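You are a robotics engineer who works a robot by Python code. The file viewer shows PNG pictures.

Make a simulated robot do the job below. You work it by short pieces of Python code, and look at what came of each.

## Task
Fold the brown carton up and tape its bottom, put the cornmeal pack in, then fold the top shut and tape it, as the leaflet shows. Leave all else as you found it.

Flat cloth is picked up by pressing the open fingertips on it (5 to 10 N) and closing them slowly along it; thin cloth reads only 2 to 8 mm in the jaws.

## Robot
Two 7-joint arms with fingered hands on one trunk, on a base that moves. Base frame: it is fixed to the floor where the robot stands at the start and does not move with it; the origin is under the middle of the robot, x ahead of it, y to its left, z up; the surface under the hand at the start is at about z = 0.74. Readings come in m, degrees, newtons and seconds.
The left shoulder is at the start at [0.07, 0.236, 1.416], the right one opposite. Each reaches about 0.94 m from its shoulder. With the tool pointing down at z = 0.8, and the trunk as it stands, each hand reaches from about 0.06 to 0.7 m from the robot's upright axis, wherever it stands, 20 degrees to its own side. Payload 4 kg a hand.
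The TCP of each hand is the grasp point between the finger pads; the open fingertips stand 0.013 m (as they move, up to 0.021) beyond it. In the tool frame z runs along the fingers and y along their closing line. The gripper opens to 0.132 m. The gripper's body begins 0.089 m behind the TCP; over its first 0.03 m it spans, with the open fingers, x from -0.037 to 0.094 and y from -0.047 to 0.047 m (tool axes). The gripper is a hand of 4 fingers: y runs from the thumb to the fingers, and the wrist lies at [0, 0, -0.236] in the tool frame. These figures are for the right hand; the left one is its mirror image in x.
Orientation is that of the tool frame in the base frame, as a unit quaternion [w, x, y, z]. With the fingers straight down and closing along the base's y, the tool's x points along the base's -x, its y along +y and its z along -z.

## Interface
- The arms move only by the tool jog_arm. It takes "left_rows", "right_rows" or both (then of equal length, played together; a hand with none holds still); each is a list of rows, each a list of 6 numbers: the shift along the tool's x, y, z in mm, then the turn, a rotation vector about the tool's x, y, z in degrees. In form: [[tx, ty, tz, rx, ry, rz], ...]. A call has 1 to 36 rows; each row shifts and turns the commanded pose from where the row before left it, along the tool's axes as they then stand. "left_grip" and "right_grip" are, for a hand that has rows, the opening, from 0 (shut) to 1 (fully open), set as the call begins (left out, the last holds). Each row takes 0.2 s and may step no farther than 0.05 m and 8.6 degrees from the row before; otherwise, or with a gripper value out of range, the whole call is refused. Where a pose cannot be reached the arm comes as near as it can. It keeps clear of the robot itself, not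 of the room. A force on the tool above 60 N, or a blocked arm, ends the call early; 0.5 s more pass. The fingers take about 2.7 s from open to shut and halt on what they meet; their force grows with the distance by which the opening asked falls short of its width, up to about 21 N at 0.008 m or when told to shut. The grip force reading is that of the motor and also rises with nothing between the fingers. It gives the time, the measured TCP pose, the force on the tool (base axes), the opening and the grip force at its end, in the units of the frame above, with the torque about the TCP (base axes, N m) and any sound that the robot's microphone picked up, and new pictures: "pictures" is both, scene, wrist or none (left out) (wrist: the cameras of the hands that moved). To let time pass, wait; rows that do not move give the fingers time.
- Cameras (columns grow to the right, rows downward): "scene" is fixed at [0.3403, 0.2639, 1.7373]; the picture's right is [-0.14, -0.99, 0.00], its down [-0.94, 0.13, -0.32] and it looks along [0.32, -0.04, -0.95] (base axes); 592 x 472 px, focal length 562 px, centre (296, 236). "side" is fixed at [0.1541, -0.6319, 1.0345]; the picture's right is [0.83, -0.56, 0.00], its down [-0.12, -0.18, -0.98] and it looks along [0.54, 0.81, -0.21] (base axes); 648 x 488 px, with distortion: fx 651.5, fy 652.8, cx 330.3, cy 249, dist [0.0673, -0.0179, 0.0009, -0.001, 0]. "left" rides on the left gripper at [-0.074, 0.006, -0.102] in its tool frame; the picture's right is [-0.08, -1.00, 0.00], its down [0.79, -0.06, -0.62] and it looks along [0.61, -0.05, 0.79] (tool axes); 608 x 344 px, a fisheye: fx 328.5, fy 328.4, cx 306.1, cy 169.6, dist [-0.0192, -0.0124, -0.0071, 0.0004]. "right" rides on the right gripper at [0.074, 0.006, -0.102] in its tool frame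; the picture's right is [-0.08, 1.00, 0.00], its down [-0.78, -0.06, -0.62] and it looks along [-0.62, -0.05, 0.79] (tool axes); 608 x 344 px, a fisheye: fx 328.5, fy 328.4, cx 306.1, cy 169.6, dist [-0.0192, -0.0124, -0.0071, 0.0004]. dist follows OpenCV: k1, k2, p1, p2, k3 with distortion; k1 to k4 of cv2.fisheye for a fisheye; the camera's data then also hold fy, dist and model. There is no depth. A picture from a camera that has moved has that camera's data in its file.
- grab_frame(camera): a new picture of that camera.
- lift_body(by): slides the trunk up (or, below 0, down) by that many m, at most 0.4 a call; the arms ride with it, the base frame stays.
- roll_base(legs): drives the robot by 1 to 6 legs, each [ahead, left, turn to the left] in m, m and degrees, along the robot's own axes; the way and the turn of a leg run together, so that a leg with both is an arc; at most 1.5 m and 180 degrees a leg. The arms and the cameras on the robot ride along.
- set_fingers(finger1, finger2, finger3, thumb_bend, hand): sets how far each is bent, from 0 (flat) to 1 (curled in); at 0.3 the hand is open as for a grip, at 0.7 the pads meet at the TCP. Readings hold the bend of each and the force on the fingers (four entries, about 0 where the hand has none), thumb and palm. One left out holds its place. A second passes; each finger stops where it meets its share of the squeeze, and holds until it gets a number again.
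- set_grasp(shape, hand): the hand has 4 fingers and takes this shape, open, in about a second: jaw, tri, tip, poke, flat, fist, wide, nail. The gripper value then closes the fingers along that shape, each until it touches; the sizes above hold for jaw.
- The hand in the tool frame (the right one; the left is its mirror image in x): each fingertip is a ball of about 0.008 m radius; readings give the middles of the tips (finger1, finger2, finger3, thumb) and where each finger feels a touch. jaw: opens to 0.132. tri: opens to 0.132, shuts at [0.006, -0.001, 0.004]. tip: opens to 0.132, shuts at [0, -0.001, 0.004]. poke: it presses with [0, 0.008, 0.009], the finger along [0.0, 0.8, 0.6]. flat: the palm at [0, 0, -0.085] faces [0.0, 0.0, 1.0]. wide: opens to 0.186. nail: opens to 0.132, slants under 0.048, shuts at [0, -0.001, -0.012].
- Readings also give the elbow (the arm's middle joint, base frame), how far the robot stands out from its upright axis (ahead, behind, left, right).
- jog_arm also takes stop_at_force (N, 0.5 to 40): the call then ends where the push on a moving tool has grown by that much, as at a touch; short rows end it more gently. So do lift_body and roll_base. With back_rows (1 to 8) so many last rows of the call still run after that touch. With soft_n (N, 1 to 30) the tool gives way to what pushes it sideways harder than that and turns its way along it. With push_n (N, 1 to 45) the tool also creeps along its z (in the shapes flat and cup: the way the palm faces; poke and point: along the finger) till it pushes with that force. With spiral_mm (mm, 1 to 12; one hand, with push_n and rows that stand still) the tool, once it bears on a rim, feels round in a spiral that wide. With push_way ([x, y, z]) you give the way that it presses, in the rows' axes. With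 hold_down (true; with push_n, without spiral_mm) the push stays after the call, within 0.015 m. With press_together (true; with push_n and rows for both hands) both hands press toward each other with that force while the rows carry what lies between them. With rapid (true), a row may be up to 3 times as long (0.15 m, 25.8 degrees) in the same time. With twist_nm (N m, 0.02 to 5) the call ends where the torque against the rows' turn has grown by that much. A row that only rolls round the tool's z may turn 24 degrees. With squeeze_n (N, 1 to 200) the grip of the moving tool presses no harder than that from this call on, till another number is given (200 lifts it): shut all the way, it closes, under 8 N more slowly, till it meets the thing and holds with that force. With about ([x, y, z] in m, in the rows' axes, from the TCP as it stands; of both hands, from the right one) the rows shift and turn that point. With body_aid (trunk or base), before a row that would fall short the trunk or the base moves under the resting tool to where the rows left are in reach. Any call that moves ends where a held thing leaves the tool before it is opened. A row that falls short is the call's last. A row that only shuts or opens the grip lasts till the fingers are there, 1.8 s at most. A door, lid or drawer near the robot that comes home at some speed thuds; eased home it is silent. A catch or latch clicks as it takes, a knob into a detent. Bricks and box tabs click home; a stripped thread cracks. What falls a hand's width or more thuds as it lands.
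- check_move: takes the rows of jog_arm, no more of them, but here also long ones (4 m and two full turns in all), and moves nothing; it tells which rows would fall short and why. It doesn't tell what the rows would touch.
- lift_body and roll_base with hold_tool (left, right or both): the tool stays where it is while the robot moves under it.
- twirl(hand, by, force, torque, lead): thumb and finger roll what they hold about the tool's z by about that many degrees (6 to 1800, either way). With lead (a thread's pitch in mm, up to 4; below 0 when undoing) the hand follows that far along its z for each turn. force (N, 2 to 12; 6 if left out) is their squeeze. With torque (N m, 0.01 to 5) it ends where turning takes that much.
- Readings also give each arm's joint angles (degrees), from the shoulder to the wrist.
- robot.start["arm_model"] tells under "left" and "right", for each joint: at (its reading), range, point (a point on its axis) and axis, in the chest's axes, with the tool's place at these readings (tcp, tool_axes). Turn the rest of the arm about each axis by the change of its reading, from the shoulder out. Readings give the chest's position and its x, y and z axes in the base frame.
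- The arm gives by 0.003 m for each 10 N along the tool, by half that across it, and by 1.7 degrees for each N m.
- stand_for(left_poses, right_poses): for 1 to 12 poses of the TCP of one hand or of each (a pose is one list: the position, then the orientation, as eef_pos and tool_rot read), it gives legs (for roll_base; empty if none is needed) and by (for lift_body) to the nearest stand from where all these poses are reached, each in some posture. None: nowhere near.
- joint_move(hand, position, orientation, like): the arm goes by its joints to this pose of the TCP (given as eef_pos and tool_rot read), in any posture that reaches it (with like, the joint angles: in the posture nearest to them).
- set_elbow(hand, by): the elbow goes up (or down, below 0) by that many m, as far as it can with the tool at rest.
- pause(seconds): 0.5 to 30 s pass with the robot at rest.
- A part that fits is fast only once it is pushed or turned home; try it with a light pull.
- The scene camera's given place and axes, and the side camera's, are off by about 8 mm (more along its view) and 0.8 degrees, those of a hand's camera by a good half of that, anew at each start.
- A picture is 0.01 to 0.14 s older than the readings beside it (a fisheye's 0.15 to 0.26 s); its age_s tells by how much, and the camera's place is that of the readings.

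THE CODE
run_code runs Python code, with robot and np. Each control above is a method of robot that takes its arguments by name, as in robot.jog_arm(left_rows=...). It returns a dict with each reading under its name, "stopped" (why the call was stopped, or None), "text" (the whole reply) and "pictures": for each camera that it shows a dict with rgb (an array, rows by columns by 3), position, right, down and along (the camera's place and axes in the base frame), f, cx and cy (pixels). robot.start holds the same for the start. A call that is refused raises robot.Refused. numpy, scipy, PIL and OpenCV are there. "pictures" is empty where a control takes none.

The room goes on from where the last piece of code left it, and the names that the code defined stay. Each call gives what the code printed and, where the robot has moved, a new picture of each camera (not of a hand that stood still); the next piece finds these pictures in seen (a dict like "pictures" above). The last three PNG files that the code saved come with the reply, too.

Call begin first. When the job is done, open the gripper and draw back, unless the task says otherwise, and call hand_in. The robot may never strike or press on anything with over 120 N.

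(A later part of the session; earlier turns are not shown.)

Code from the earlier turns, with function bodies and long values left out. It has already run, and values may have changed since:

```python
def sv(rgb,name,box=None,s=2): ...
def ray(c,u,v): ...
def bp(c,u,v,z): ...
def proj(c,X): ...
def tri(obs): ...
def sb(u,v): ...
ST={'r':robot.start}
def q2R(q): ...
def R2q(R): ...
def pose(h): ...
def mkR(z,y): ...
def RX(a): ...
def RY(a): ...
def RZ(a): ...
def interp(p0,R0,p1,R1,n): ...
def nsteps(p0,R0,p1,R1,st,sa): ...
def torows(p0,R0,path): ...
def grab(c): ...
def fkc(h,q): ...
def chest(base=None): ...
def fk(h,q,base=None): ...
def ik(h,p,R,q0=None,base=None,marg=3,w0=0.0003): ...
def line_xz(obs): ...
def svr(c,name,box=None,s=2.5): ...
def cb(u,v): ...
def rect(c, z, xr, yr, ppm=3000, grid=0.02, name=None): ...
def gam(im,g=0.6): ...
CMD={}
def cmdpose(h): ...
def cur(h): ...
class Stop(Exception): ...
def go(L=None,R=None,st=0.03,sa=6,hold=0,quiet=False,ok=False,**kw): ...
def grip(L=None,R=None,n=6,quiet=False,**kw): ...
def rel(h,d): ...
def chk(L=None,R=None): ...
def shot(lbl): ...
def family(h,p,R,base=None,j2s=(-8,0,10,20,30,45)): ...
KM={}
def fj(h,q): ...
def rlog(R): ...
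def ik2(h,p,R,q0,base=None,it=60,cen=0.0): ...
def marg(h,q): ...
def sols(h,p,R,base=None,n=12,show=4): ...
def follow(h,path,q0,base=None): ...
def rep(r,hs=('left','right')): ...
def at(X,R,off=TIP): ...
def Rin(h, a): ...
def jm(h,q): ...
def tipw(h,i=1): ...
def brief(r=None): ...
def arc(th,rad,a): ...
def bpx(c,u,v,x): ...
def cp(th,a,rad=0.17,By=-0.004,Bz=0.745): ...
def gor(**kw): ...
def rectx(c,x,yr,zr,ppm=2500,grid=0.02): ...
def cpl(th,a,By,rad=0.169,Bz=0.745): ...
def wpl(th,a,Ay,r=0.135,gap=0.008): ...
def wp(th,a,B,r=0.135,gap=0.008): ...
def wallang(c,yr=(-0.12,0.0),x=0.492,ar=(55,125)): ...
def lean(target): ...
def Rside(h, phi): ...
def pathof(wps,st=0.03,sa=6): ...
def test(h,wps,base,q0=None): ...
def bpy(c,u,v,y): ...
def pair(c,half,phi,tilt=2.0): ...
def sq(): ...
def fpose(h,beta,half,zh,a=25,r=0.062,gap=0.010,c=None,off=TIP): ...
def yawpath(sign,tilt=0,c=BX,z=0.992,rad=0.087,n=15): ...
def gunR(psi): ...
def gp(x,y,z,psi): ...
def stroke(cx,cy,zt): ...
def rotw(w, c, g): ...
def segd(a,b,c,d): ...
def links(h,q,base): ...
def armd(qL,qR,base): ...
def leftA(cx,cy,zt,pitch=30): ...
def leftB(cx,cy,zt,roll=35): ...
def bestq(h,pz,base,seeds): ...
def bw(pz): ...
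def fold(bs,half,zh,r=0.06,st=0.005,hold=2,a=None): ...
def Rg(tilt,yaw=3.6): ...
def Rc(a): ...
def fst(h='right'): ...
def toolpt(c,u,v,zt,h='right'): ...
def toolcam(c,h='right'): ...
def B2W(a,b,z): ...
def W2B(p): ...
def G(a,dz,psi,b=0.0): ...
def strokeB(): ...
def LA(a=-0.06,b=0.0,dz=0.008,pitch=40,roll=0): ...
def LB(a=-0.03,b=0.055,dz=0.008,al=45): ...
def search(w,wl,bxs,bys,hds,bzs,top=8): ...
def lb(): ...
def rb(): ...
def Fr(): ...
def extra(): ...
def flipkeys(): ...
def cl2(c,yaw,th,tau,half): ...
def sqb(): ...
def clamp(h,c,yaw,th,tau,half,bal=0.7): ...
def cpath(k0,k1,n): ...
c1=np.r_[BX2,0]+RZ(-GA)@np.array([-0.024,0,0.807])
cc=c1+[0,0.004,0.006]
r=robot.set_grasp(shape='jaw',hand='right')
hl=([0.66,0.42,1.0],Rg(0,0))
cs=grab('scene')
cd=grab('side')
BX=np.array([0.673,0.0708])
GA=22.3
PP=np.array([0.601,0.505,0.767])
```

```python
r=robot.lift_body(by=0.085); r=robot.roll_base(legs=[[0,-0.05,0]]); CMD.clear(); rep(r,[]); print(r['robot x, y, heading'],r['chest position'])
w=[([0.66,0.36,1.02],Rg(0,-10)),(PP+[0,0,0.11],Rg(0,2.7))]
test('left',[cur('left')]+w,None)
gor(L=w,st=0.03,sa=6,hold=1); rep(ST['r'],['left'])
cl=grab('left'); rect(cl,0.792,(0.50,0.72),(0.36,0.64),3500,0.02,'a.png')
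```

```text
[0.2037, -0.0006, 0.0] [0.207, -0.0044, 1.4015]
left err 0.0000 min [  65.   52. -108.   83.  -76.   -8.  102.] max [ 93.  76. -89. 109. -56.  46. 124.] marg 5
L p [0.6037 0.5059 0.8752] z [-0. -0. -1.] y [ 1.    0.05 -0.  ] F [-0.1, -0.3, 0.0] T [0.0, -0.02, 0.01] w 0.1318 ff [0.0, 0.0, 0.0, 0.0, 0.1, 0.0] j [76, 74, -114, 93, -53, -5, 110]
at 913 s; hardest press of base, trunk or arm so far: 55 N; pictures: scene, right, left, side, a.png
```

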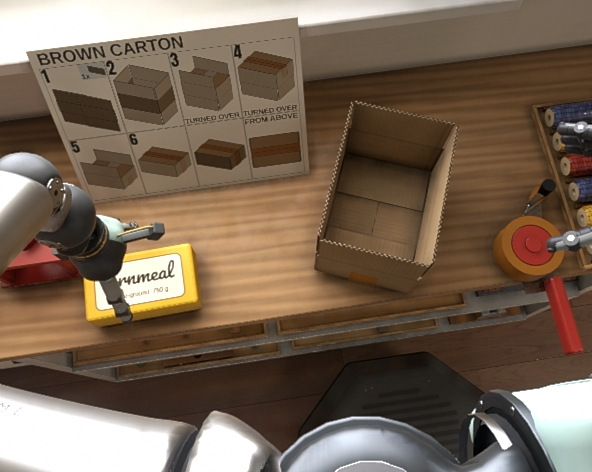

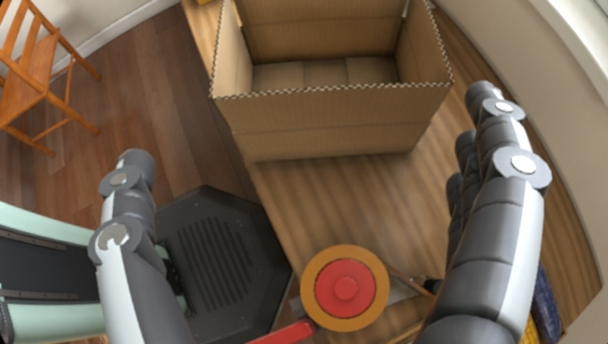

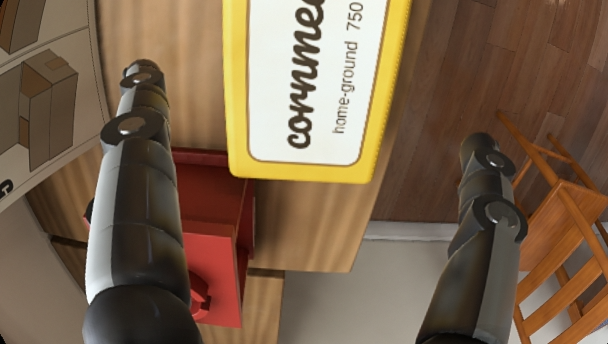

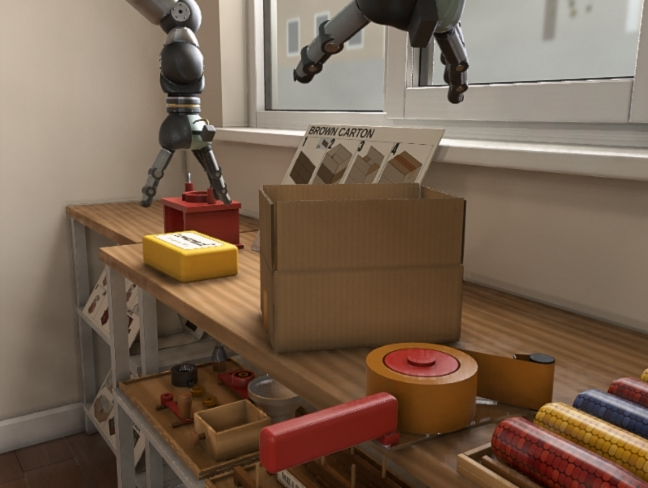

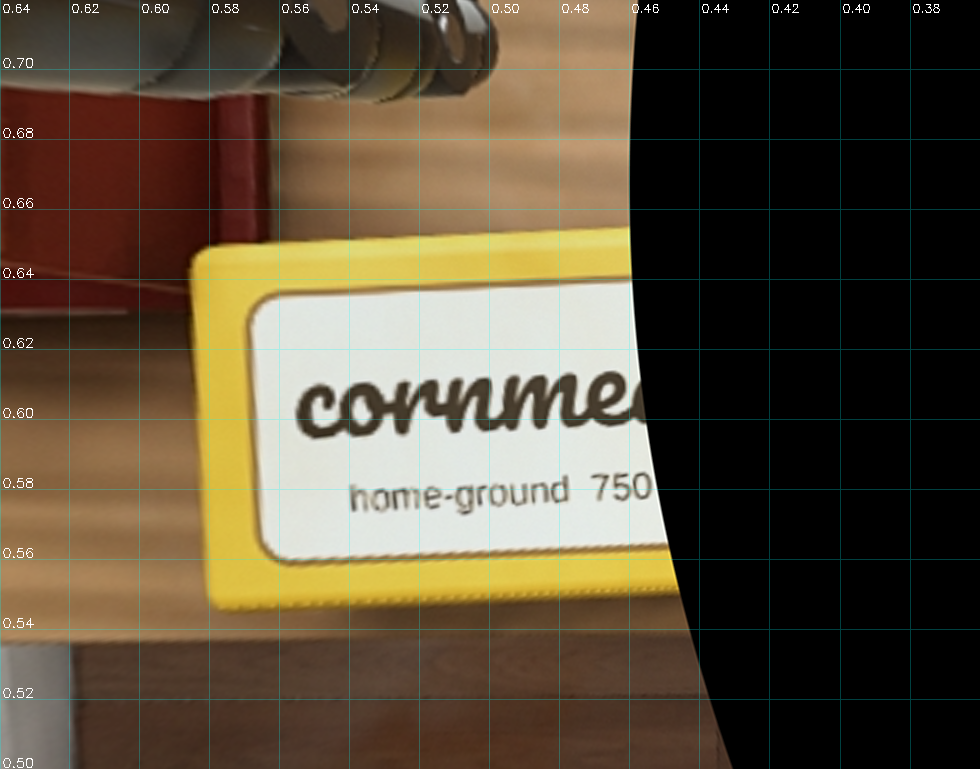

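```python
PP=np.array([0.6015,0.495,0.767])
gor(L=(PP+[0,0,0.05],Rg(0,2.5)),st=0.02,hold=0)
r=go(L=(PP,Rg(0,2.5)),st=0.005,stop_at_force=3,hold=1)
r=grip(L=0.6,n=10,quiet=True,squeeze_n=200); fst('left'); print(r['left_grip_width'])
gor(L=(PP+[0,0,0.02],Rg(0,2.5)),st=0.005,hold=3); fst('left')
cd=grab('side'); svr(cd,'a.png',(110,130,290,300),6)
```

```text
L p [0.6026 0.4942 0.7688] z [-0. -0. -1.] y [ 1.    0.05 -0.  ] F [-1.0, -0.6, 0.7] T [0.05, -0.02, -0.03] w 0.1306 ff [0.0, 0.0, 0.0, 0.0, 0.4, 0.0] j [64, 62, -117, 78, -38, -3, 110]
  > stopped in row 11 (left hand): the force on the tool changed by as much as was asked; the commanded pose now lies on the row's line, as far along as the tool got
Traceback (most recent call last):
  File "code130", line 3, in <module>
    r=go(L=(PP,Rg(0,2.5)),st=0.005,stop_at_force=3,hold=1)
  File "code14", line 42, in go
    if bad and not ok: raise Stop()
                       ^^^^^^^^^^^^
Stop
at 917 s; hardest press of base, trunk or arm so far: 55 N; pictures: scene, left, side
```

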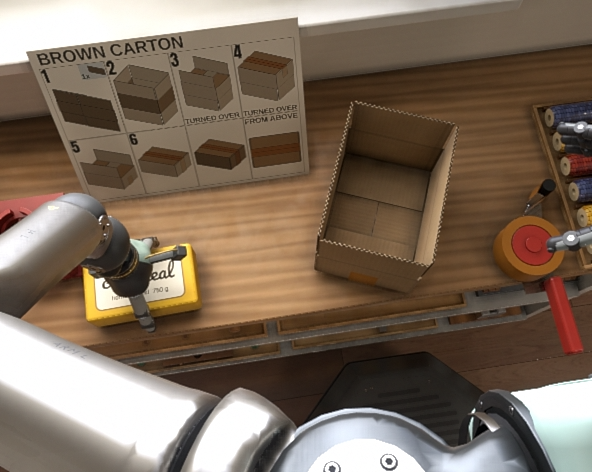

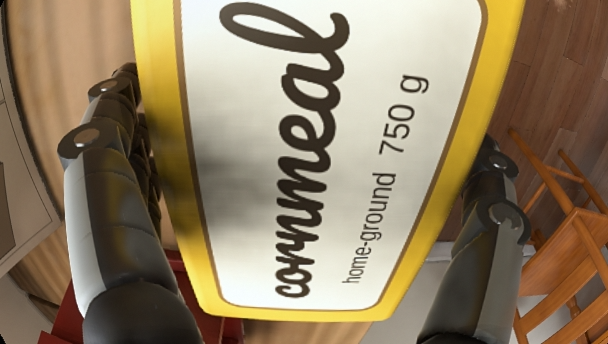

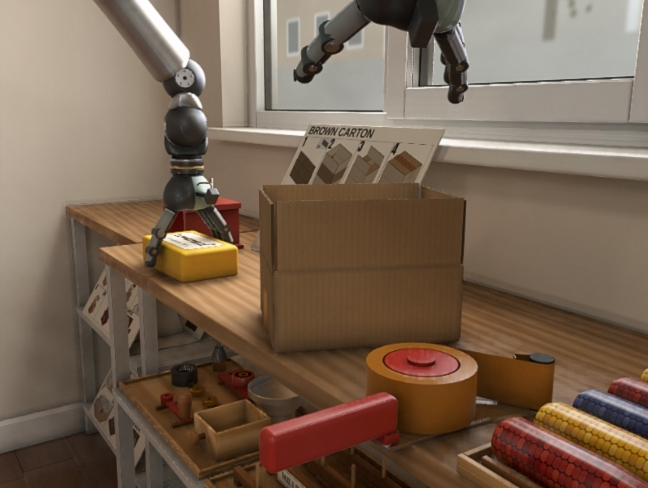

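```python
PP=np.array([0.6005,0.495,0.7755])
gor(L=(PP,Rg(0,2.5)),st=0.004,hold=1)
r=grip(L=0.6,n=10,quiet=True,squeeze_n=200); fst('left'); print(r['left_grip_width'])
gor(L=(PP+[0,0,0.02],Rg(0,2.5)),st=0.005,hold=3); fst('left')
cd=grab('side'); svr(cd,'a.png',(110,130,290,300),6)
```

```text
bend [0.38, 0.38, 0.38, 0.38] ff [7.0, 7.0, 7.8, 0.0, 23.1, 0.0] F [-1.8, -1.3, -0.3] T [0.02, -0.12, -0.02] touch [[-0.0227, 0.0542, 0.0056], [-0.0001, 0.0551, 0.0058], [0.0231, 0.0554, 0.0051], [0.0001, -0.0549, -0.0196]] tips [[-0.022, 0.06, 0.005], [-0.0, 0.06, 0.005], [0.023, 0.06, 0.005], [0.0, -0.062, 0.004]]
0.1057
bend [0.38, 0.38, 0.38, 0.38] ff [7.4, 7.4, 7.9, 0.0, 22.5, 0.0] F [-0.2, 0.3, -7.5] T [0.0, -0.01, 0.02] touch [[-0.0235, 0.0558, 0.0052], [0.0003, 0.0551, 0.0049], [0.023, 0.0554, 0.0051], [0.0003, -0.055, -0.0205]] tips [[-0.023, 0.06, 0.006], [-0.0, 0.06, 0.005], [0.023, 0.06, 0.005], [0.0, -0.062, 0.004]]
at 923 s; hardest press of base, trunk or arm so far: 55 N; pictures: scene, left, side, a.png
```

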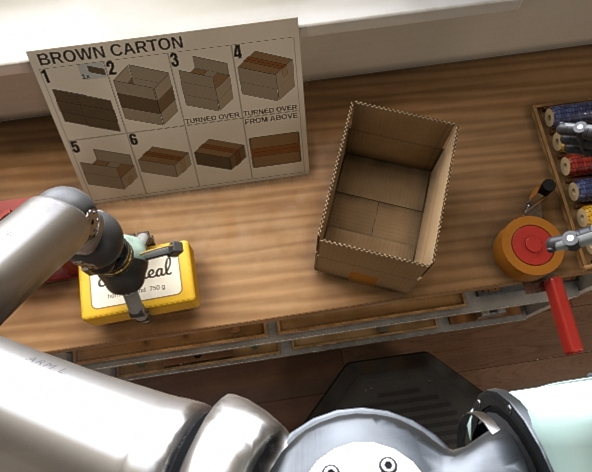

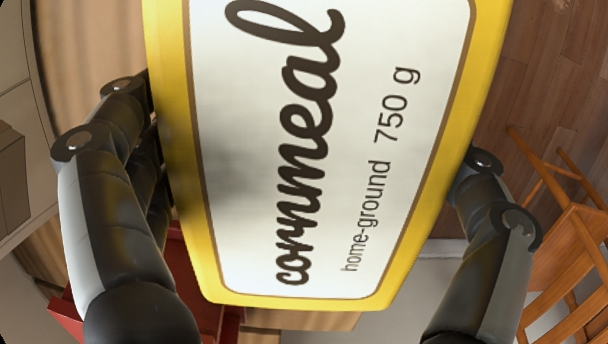

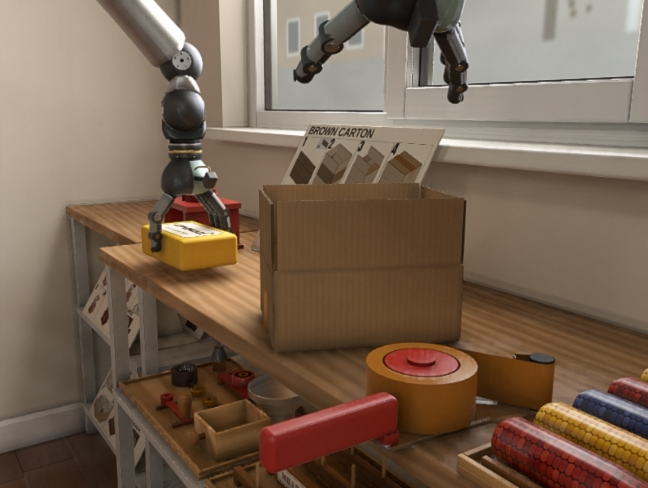

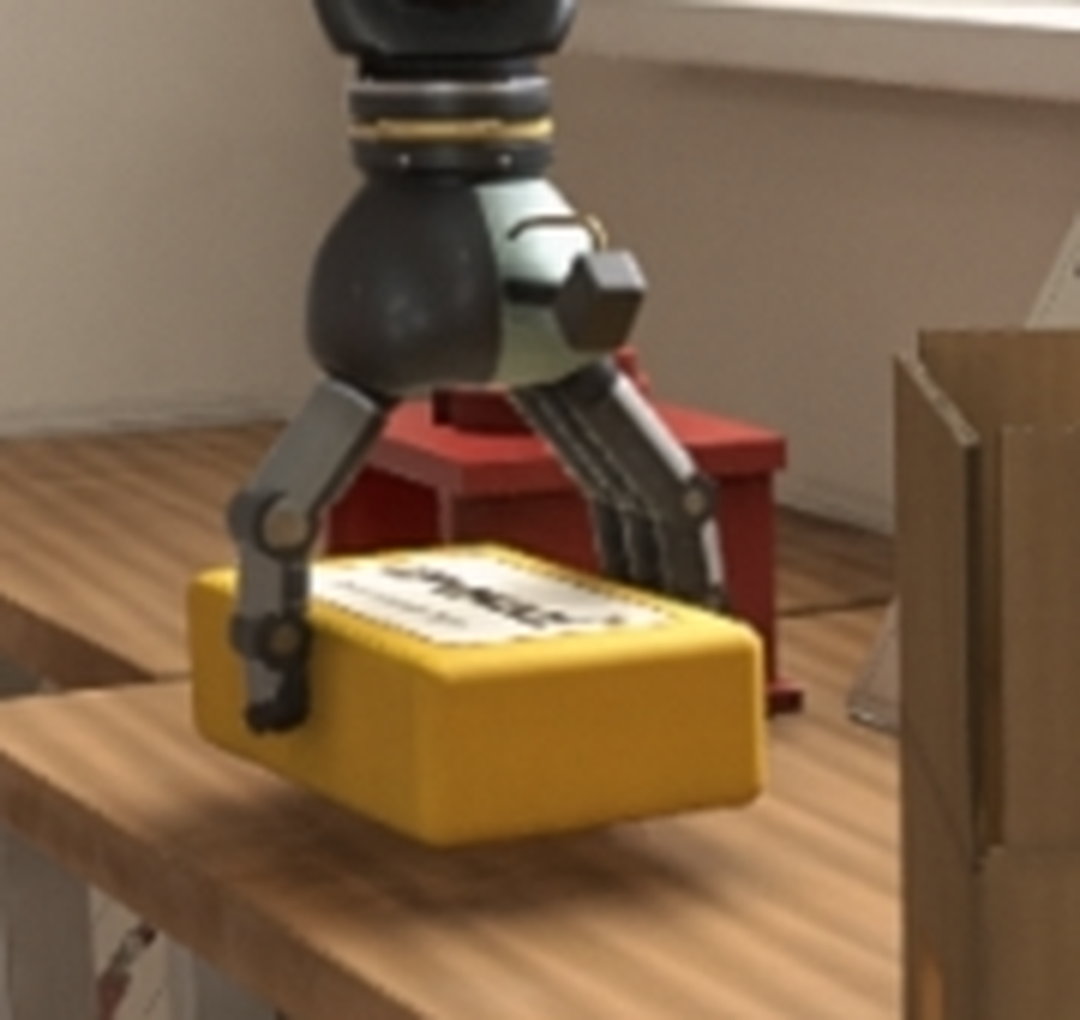

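```python
gor(R=rel('right',[0.02,-0.12,-0.02]),st=0.03)
YP=-90-GA
w=[(PP+[0,-0.02,0.10],Rg(0,2.5)),(np.array([0.62,0.42,0.97]),Rg(0,-15)),(np.array([0.65,0.27,0.99]),Rg(0,-65)),(np.r_[BX,0.99],Rg(0,YP))]
test('left',[cur('left')]+w+[(np.r_[BX,0.78],Rg(0,YP))],None)
gor(L=w,st=0.015,sa=5,hold=2); rep(ST['r'],['left']); fst('left')
cd=grab('side'); svr(cd,'a.png',(220,20,520,360),3)
cl=grab('left'); rect(cl,0.927,(0.50,0.88),(-0.10,0.24),2700,0.02,'b.png')
```

```text
left err 0.0000 min [  62.   14. -116.   73.  -75.  -16.   37.] max [ 94.  75. -91. 114. -44.  -1. 112.] marg 6
L p [0.6734 0.071  0.9897] z [-0. -0. -1.] y [-0.38 -0.93  0.  ] F [-0.3, -0.8, -7.2] T [0.0, 0.04, 0.01] w 0.1063 ff [7.3, 7.3, 7.2, 0.0, 21.8, 0.0] j [93, 21, -110, 104, -70, -2, 60]
bend [0.38, 0.38, 0.38, 0.38] ff [7.3, 7.3, 7.2, 0.0, 21.8, 0.0] F [-0.3, -0.8, -7.2] T [0.0, 0.04, 0.01] touch [[-0.0225, 0.0548, 0.0063], [-0.0001, 0.0554, 0.006], [0.0227, 0.0552, 0.0047], [0.0, -0.0555, -0.02]] tips [[-0.023, 0.06, 0.006], [0.0, 0.06, 0.006], [0.023, 0.06, 0.005], [0.0, -0.062, 0.004]]
at 935 s; hardest press of base, trunk or arm so far: 55 N; pictures: scene, right, left, side, a.png, b.png
```

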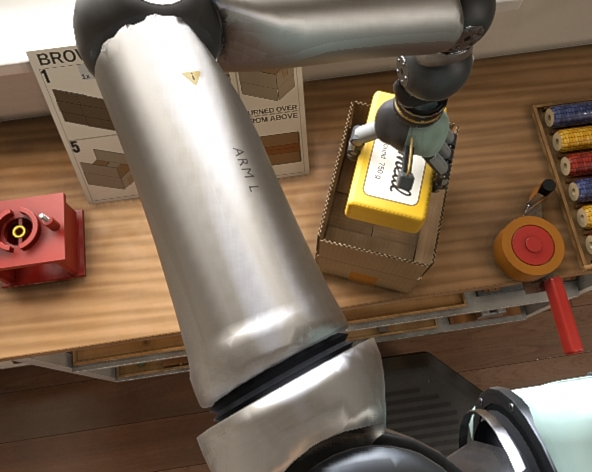

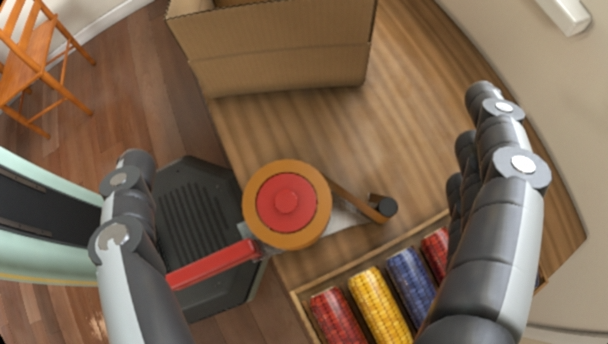

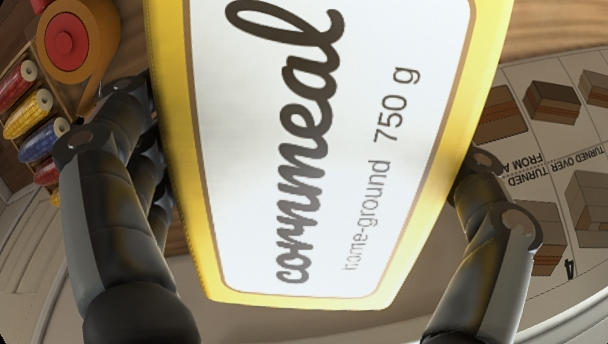

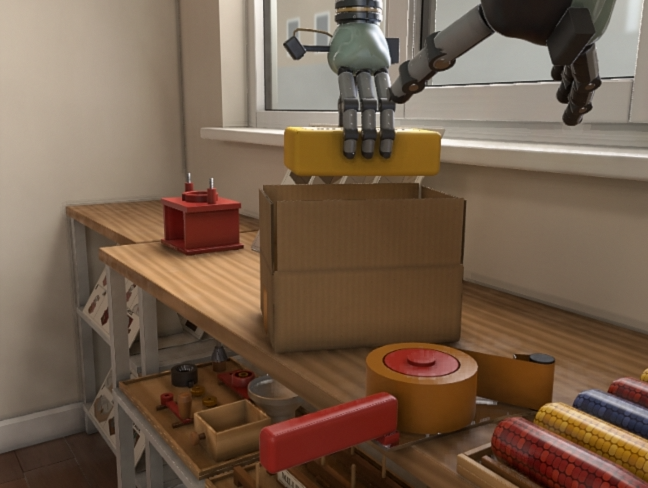

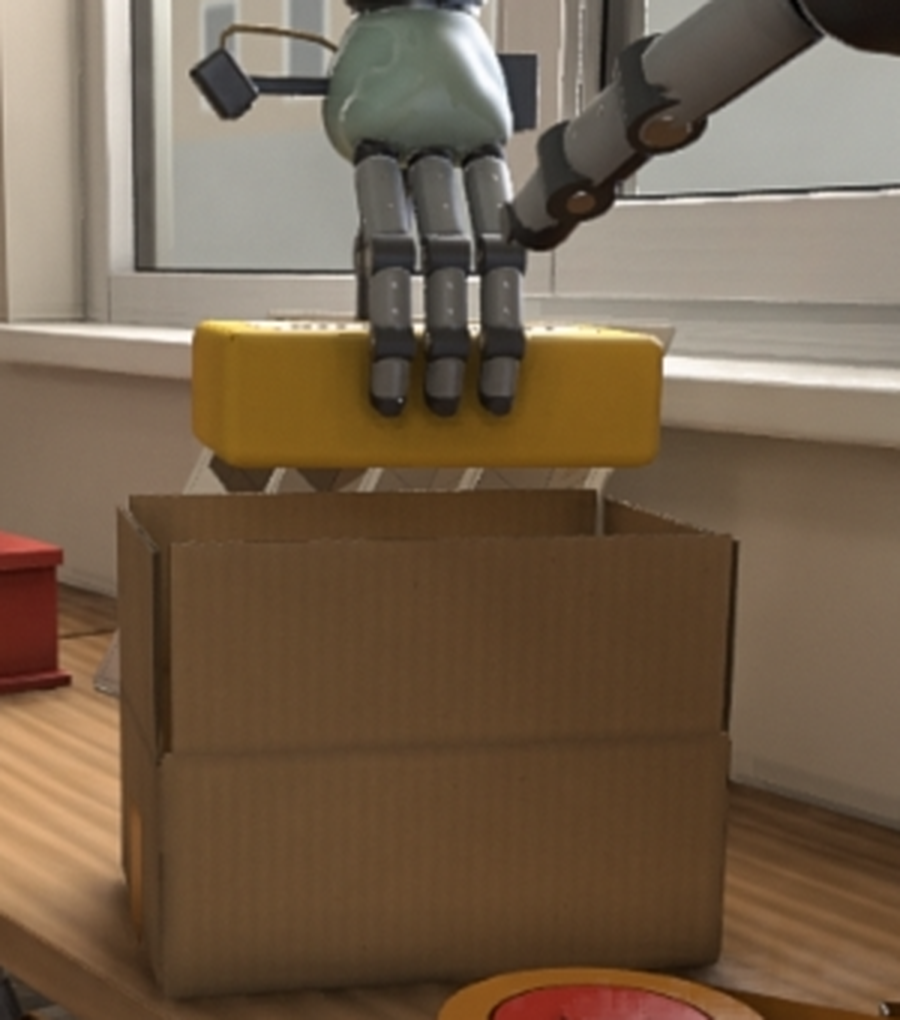

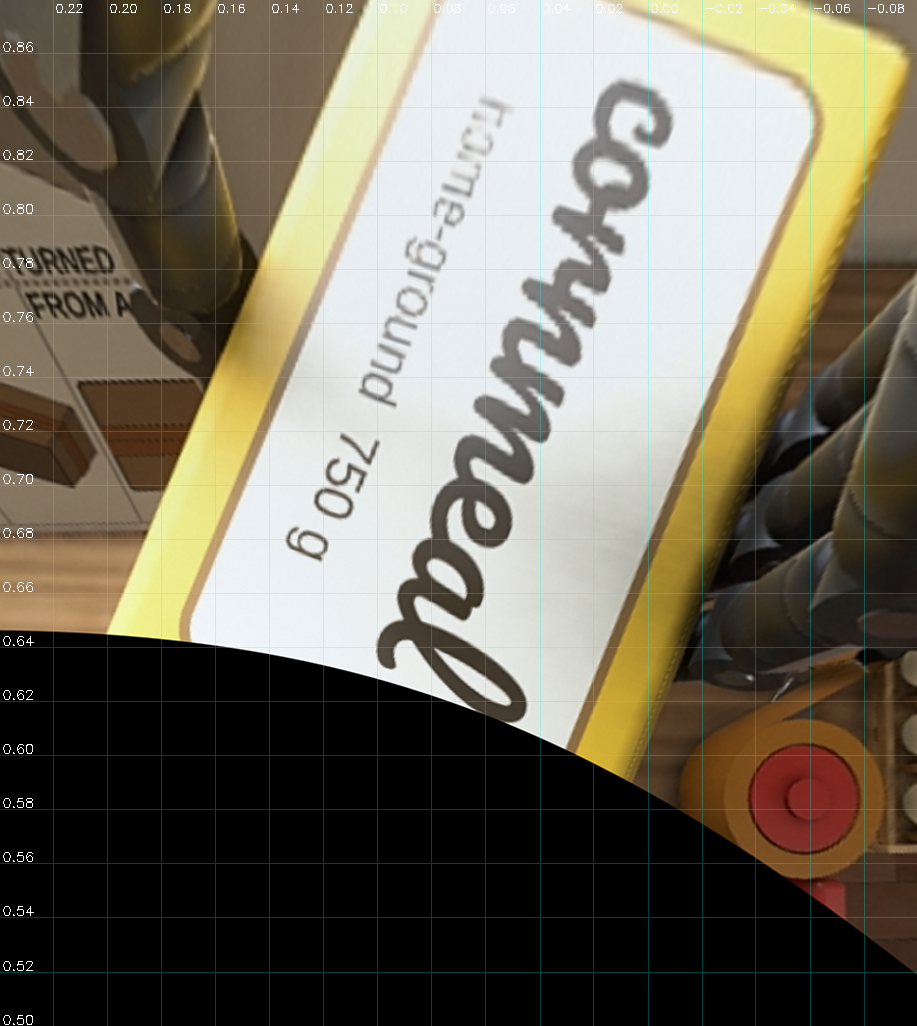

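```python
r=go(L=(np.r_[BX,0.895],Rg(0,YP)),st=0.005,stop_at_force=4,hold=1,ok=True); fst('left')
cs=grab('scene'); svr(cs,'a.png',(290,70,490,310),4.5)
cd=grab('side'); svr(cd,'b.png',(220,80,520,360),3)
```

```text
L p [0.6731 0.0716 0.895 ] z [-0. -0. -1.] y [-0.38 -0.93  0.  ] F [0.8, 0.0, -7.5] T [0.02, 0.06, 0.01] w 0.1061 ff [7.2, 7.2, 8.0, 0.0, 22.4, 0.1] j [84, 18, -116, 94, -63, -8, 54]
bend [0.38, 0.38, 0.39, 0.38] ff [7.2, 7.2, 8.0, 0.0, 22.4, 0.1] F [0.8, 0.0, -7.5] T [0.02, 0.06, 0.01] touch [[-0.0231, 0.0544, 0.0061], [-0.0002, 0.0543, 0.0055], [0.0231, 0.0543, 0.0054], [0.0004, -0.0548, -0.0204]] tips [[-0.023, 0.06, 0.006], [0.0, 0.06, 0.006], [0.023, 0.06, 0.005], [0.0, -0.064, 0.004]]
at 939 s; hardest press of base, trunk or arm so far: 55 N; pictures: scene, left, side, a.png, b.png
```

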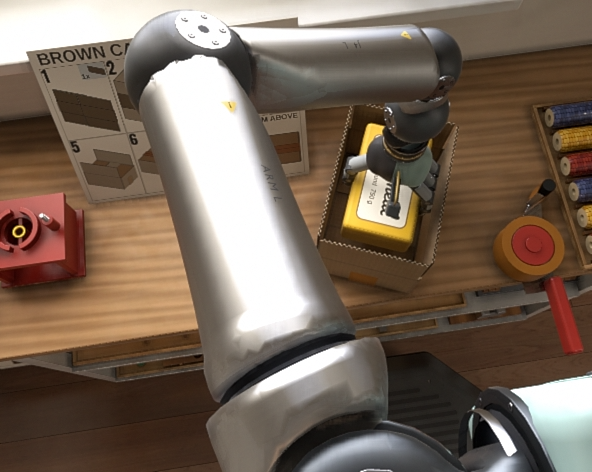

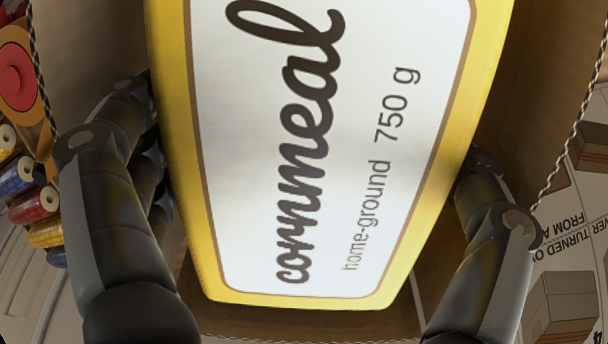

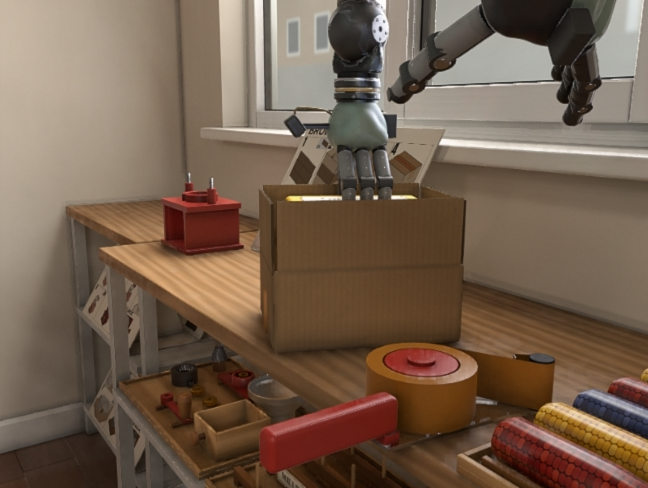

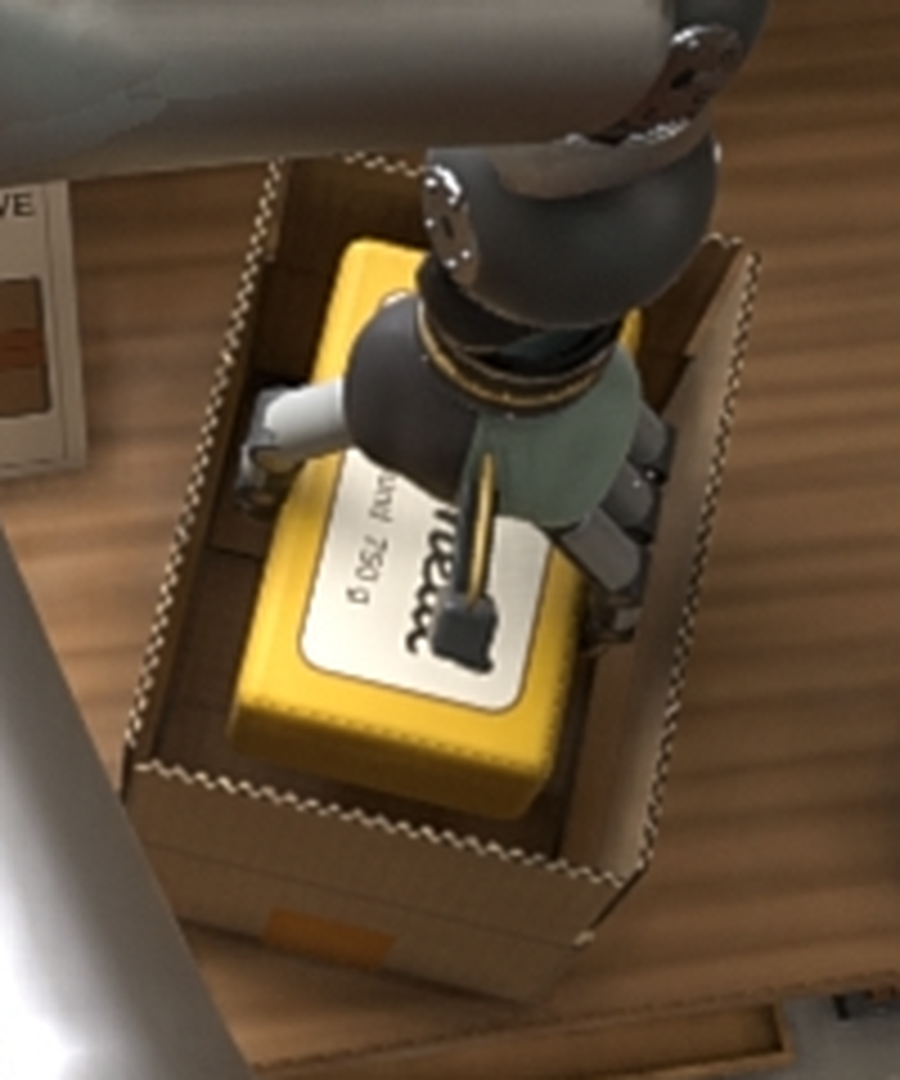

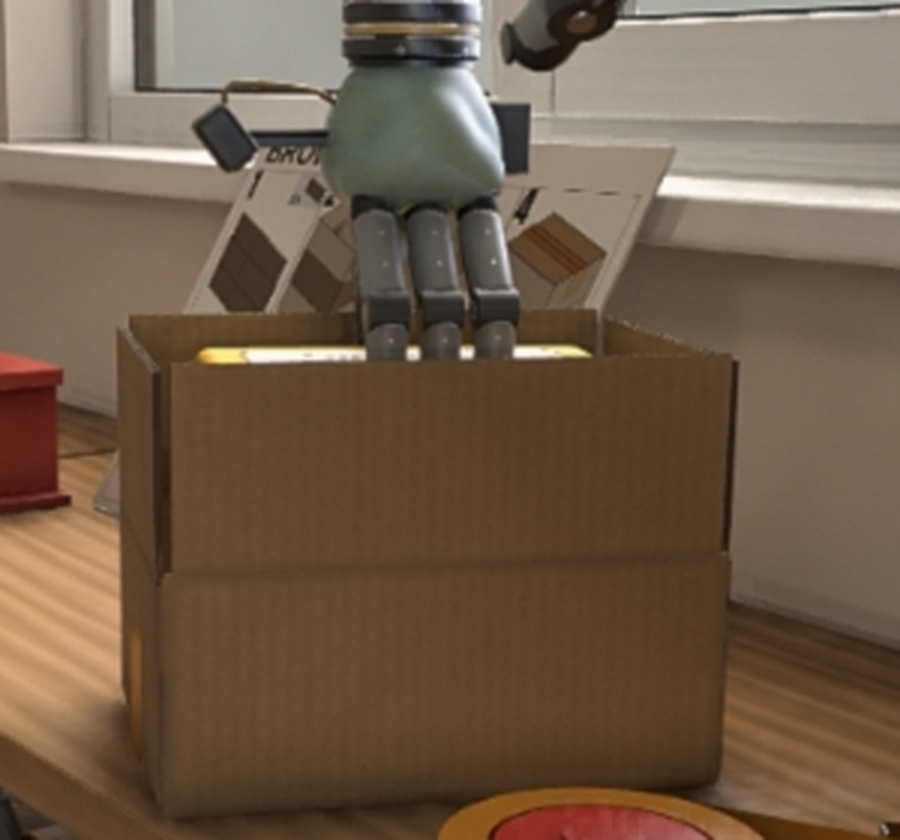

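```python
r=go(L=(np.r_[BX,0.80],Rg(0,YP)),st=0.005,stop_at_force=4,hold=0,ok=True)
if not r['stopped']:
    r=go(L=(np.r_[BX,0.776],Rg(0,YP)),st=0.002,stop_at_force=7,hold=0,ok=True)
r=robot.pause(seconds=0.5); rep(r,['left']); fst('left')
```

```text
L p [0.6728 0.0722 0.7983] z [-0. -0. -1.] y [-0.38 -0.93  0.  ] F [-0.5, -1.0, -7.4] T [-0.01, 0.01, -0.03] w 0.1061 ff [7.1, 7.3, 8.0, 0.0, 22.2, 0.0] j [73, 13, -120, 80, -54, -11, 45]
L p [0.673  0.0722 0.7846] z [-0.   -0.01 -1.  ] y [-0.38 -0.93  0.01] F [0.4, -0.8, -6.0] T [-0.11, 0.0, -0.02] w 0.1058 ff [7.0, 6.8, 8.2, 0.1, 22.2, 0.0] j [72, 12, -121, 77, -52, -10, 44]
  > stopped in row 11 (left hand): the force on the tool changed by as much as was asked; the commanded pose now lies on the row's line, as far along as the tool got
L p [0.673  0.0721 0.7846] z [-0.   -0.01 -1.  ] y [-0.38 -0.93  0.01] F [-1.0, 0.9, -4.8] T [-0.13, 0.03, -0.01] w 0.1058 ff [7.0, 6.8, 8.2, 0.0, 22.2, 0.1] j [72, 12, -121, 77, -52, -10, 44]
bend [0.39, 0.39, 0.39, 0.38] ff [7.0, 6.8, 8.2, 0.0, 22.2, 0.1] F [-1.0, 0.9, -4.8] T [-0.13, 0.03, -0.01] touch [[-0.0234, 0.0537, 0.0056], [-0.0001, 0.0545, 0.0062], [0.0221, 0.0545, 0.005], [-0.0001, -0.055, -0.0199]] tips [[-0.023, 0.06, 0.006], [0.0, 0.06, 0.006], [0.023, 0.06, 0.005], [0.0, -0.064, 0.004]]
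at 946 s; hardest press of base, trunk or arm so far: 55 N; pictures: scene, left, side
```

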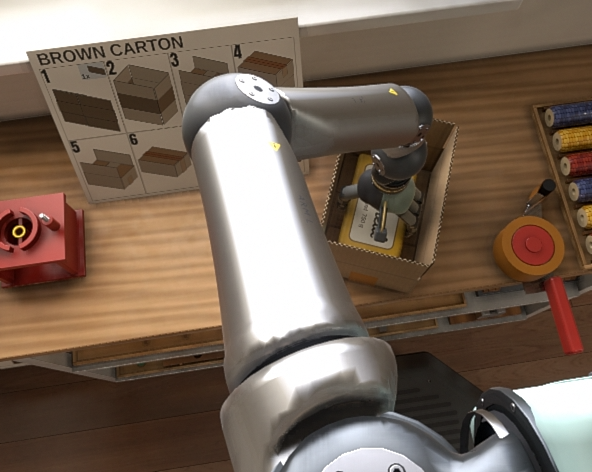

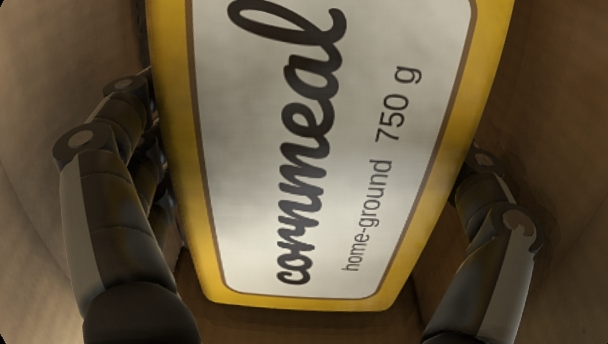

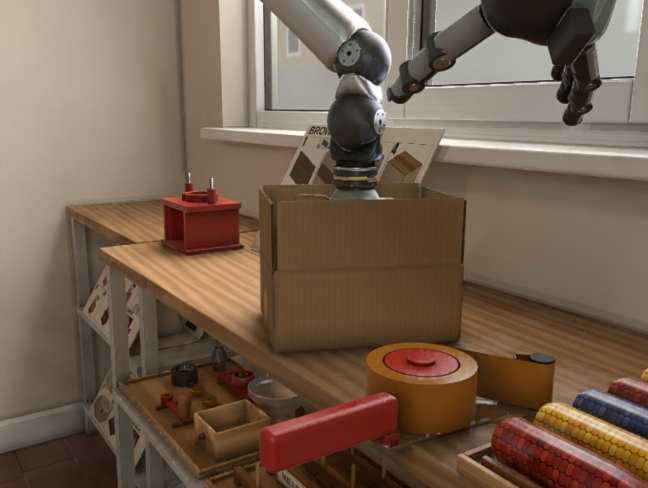

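```python
p=np.array([0.673,0.0715,0.7826])
gor(L=(p,Rg(0,YP)),st=0.002,hold=2); fst('left')
r=grip(L=0.875,n=8,quiet=True); fst('left'); print(r['left_grip_width'])
gor(L=(p+[0,0,0.015],Rg(0,YP)),st=0.003,hold=1); fst('left')
r=go(L=(p+[0,0,0.06],Rg(0,YP)),st=0.006,hold=0,quiet=True,stop_at_force=3,ok=True); fst('left'); print(r['stopped'])
```

```text
bend [0.39, 0.39, 0.39, 0.38] ff [6.8, 6.5, 7.9, 0.1, 22.3, 0.1] F [0.8, 1.3, -4.2] T [-0.13, 0.05, 0.01] touch [[-0.0235, 0.0539, 0.0066], [-0.0002, 0.0539, 0.0058], [0.0231, 0.0531, 0.0048], [0.0, -0.0563, -0.0201]] tips [[-0.023, 0.06, 0.006], [0.0, 0.06, 0.006], [0.023, 0.06, 0.005], [0.0, -0.064, 0.004]]
bend [0.36, 0.36, 0.36, 0.35] ff [0.0, 0.0, 0.0, 0.0, 0.2, 0.1] F [-1.0, -0.2, 0.7] T [0.0, 0.0, 0.0] touch None tips [[-0.023, 0.064, 0.006], [-0.0, 0.064, 0.006], [0.023, 0.065, 0.005], [-0.001, -0.068, 0.004]]
0.1137
bend [0.35, 0.35, 0.35, 0.35] ff [0.0, 0.0, 0.0, 0.1, 0.0, 0.0] F [-0.3, -0.5, -0.4] T [-0.05, 0.0, 0.01] touch None tips [[-0.023, 0.065, 0.006], [-0.0, 0.066, 0.006], [0.024, 0.066, 0.005], [-0.001, -0.068, 0.004]]
bend [0.35, 0.35, 0.35, 0.35] ff [0.0, 0.1, 0.0, 0.0, 0.0, 0.0] F [0.1, -0.1, 1.2] T [0.01, -0.02, 0.01] touch None tips [[-0.023, 0.065, 0.006], [-0.0, 0.066, 0.006], [0.024, 0.066, 0.005], [-0.001, -0.068, 0.004]]
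None
at 953 s; hardest press of base, trunk or arm so far: 55 N; pictures: scene, left, side
```

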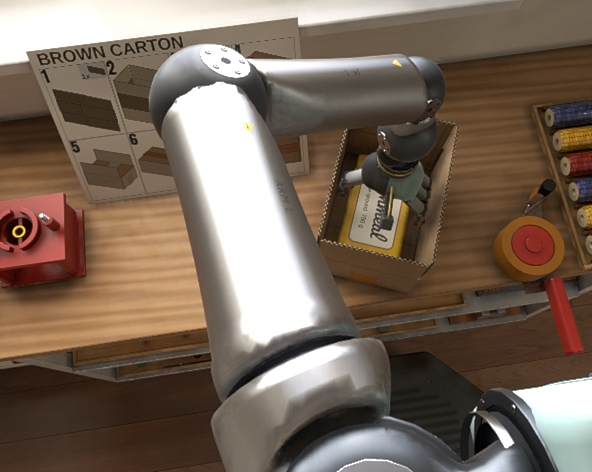

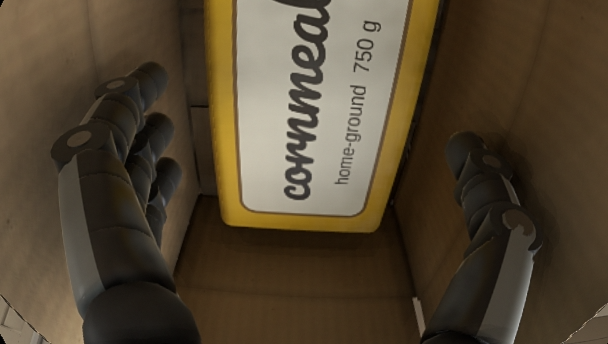

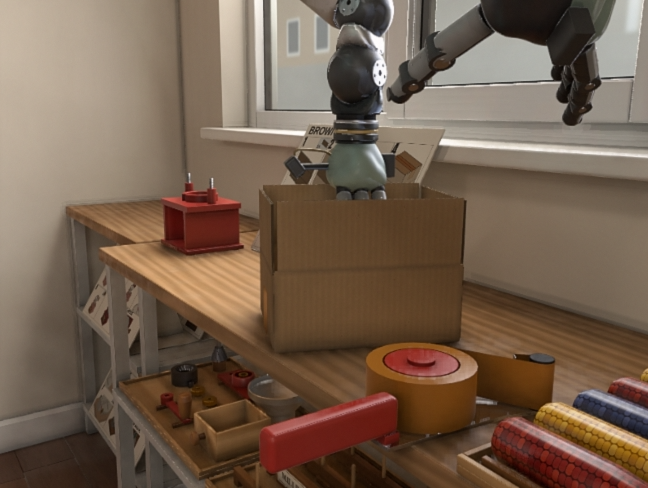

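```python
gor(L=(np.r_[BX,0.975],Rg(0,YP)),st=0.012,hold=0)
r=grip(L=0.3,n=8,quiet=True); fst('left')
RS=Rg(0,-GA)
def sf(side,beta,r=0.064,gap=0.010,b=0.02,zh=0.838,R=None):
    # side +1 far (fingers), -1 near (thumb)
    t=np.radians(beta); inw=r*np.sin(t)-gap*np.cos(t); up=r*np.cos(t)+gap*np.sin(t)
    off=np.array(ST['r']['left_fingertips'][1 if side>0 else 3]); off[0]=0
    return at(B2W(side*(0.1215-inw),b,zh+up),RS if R is None else R,off)
for side in (1,-1):
    w=[cur('left'),(sf(side,-8)[0]+[0,0,0.07],RS)]+[sf(side,b) for b in range(-8,115,12)]
    Q=test('left',w,None); print(Q[-12].round(0),Q[-1].round(0))
```

```text
bend [0.58, 0.58, 0.58, 0.57] ff [0.1, 0.0, 0.0, 0.1, 0.1, 0.1] F [0.4, 0.1, -0.4] T [0.02, 0.0, 0.0] touch None tips [[-0.024, 0.027, 0.005], [0.001, 0.026, 0.005], [0.022, 0.028, 0.005], [-0.0, -0.029, 0.003]]
left err 0.0000 min [  66.    7. -112.   60.  -72.  -16.   58.] max [  91.   20. -101.  101.  -66.    4.  129.] marg 9
[  82.    8. -108.   63.  -69.    1.  125.] [  66.   16. -101.   72.  -66.  -16.  122.]
left err 0.0000 min [  65.   20. -113.   87.  -71.  -22.   58.] max [  91.   33. -103.  123.  -65.   -4.  156.] marg 10
[  81.   33. -113.  118.  -68.  -19.  151.] [  65.   24. -103.   87.  -65.  -22.  129.]
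at 960 s; hardest press of base, trunk or arm so far: 55 N; pictures: scene, left, side
```

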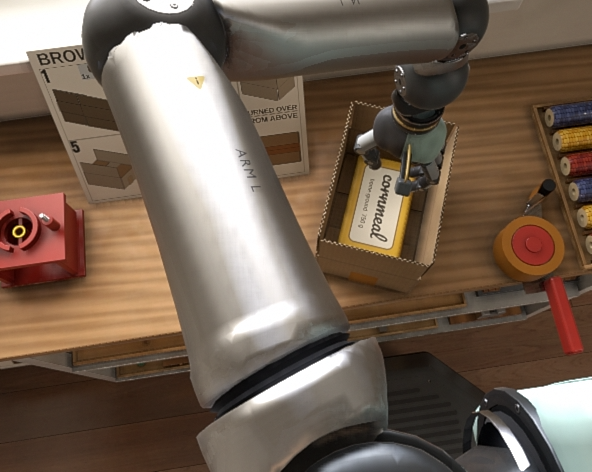

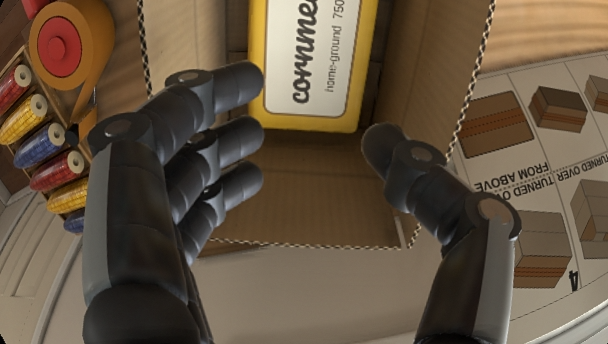

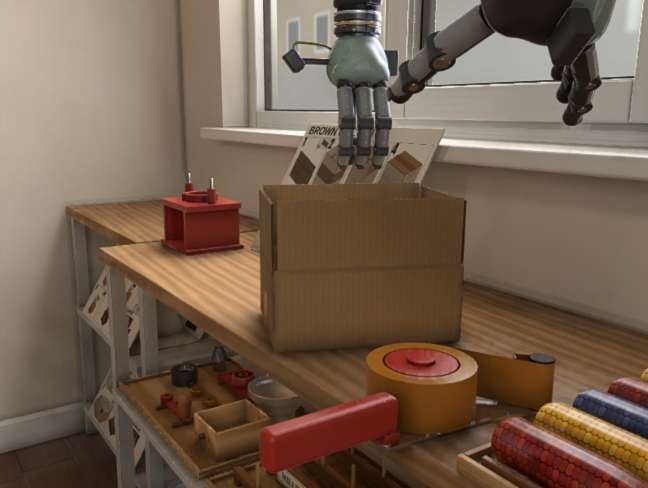

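```python
p0=sf(1,-8)
gor(L=[(p0[0]+[0,0,0.065],RS)],st=0.025,sa=7,hold=0)
go(L=p0,st=0.008,stop_at_force=3,quiet=True); lb()
for bs in ((0,8,15),(23,30,38,45),(53,60,68,75),(83,90),(96,100),(104,),(108,),(112,),(116,)):
    gor(L=[sf(1,b) for b in bs],st=0.006,hold=1); print(bs[-1],end=' '); lb()
    if np.linalg.norm(ST['r']['left_ft_force'])>6.5: break
cd=grab('side'); svr(cd,'b.png',(220,80,520,360),3)
```

```text
Ltips [[0.1405, -0.0039, 0.9002], [0.1419, 0.042, 0.8999], [0.0845, 0.0197, 0.9019]] F [ 0.1 -0.1 -0.8] ff [0.1, 0.0, 0.0, 0.0, 0.0] j [81, 6, -111, 62, -66, 2, 125]
15 Ltips [[0.1164, -0.0034, 0.9027], [0.1177, 0.0428, 0.9031], [0.0591, 0.0197, 0.9051]] F [ 3.6  0.4 -1.3] ff [0.9, 1.2, 0.9, 0.1, 0.0] j [82, 11, -111, 72, -66, -1, 130]
45 Ltips [[0.0832, -0.0027, 0.893], [0.0844, 0.0423, 0.893], [0.0272, 0.0198, 0.8948]] F [ 2.7 -1.   4.5] ff [1.7, 1.3, 1.5, 0.1, 0.0] j [80, 15, -110, 80, -65, -5, 133]
75 Ltips [[0.0642, -0.0037, 0.8675], [0.0649, 0.0416, 0.8665], [0.0077, 0.0191, 0.8683]] F [1.  0.3 4.7] ff [0.3, 0.1, 4.5, 0.1, 0.1] j [78, 16, -111, 81, -63, -8, 133]
90 Ltips [[0.0548, -0.0048, 0.8495], [0.0554, 0.0406, 0.8485], [-0.0018, 0.0179, 0.8503]] F [ 0.2 -0.   4.2] ff [0.1, 3.7, 0.0, 0.0, 0.0] j [76, 16, -113, 80, -61, -10, 132]
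100 Ltips [[0.0569, -0.0044, 0.8366], [0.0569, 0.0415, 0.8375], [-0.0002, 0.0189, 0.8393]] F [0.9 0.  4.2] ff [1.5, 0.1, 2.0, 0.1, 0.1] j [74, 16, -113, 79, -60, -10, 131]
104 Ltips [[0.0552, -0.003, 0.8302], [0.057, 0.0428, 0.8312], [-0.0001, 0.0202, 0.833]] F [ 0.5 -0.4  4.2] ff [1.1, 0.4, 2.1, 0.1, 0.1] j [74, 15, -113, 78, -60, -10, 131]
108 Ltips [[0.0557, -0.0024, 0.8275], [0.0566, 0.0426, 0.8276], [-0.0006, 0.0199, 0.8295]] F [-0.9  0.3  3.1] ff [1.0, 1.0, 1.3, 0.0, 0.0] j [73, 15, -113, 77, -59, -10, 130]
112 Ltips [[0.0572, -0.004, 0.8277], [0.0558, 0.0421, 0.8267], [0.0014, 0.0187, 0.828]] F [-1.7 -0.9 10.6] ff [1.5, 5.0, 3.7, 0.1, 0.0] j [73, 15, -113, 76, -59, -10, 130]
at 976 s; hardest press of base, trunk or arm so far: 55 N; pictures: scene, left, side, b.png
```

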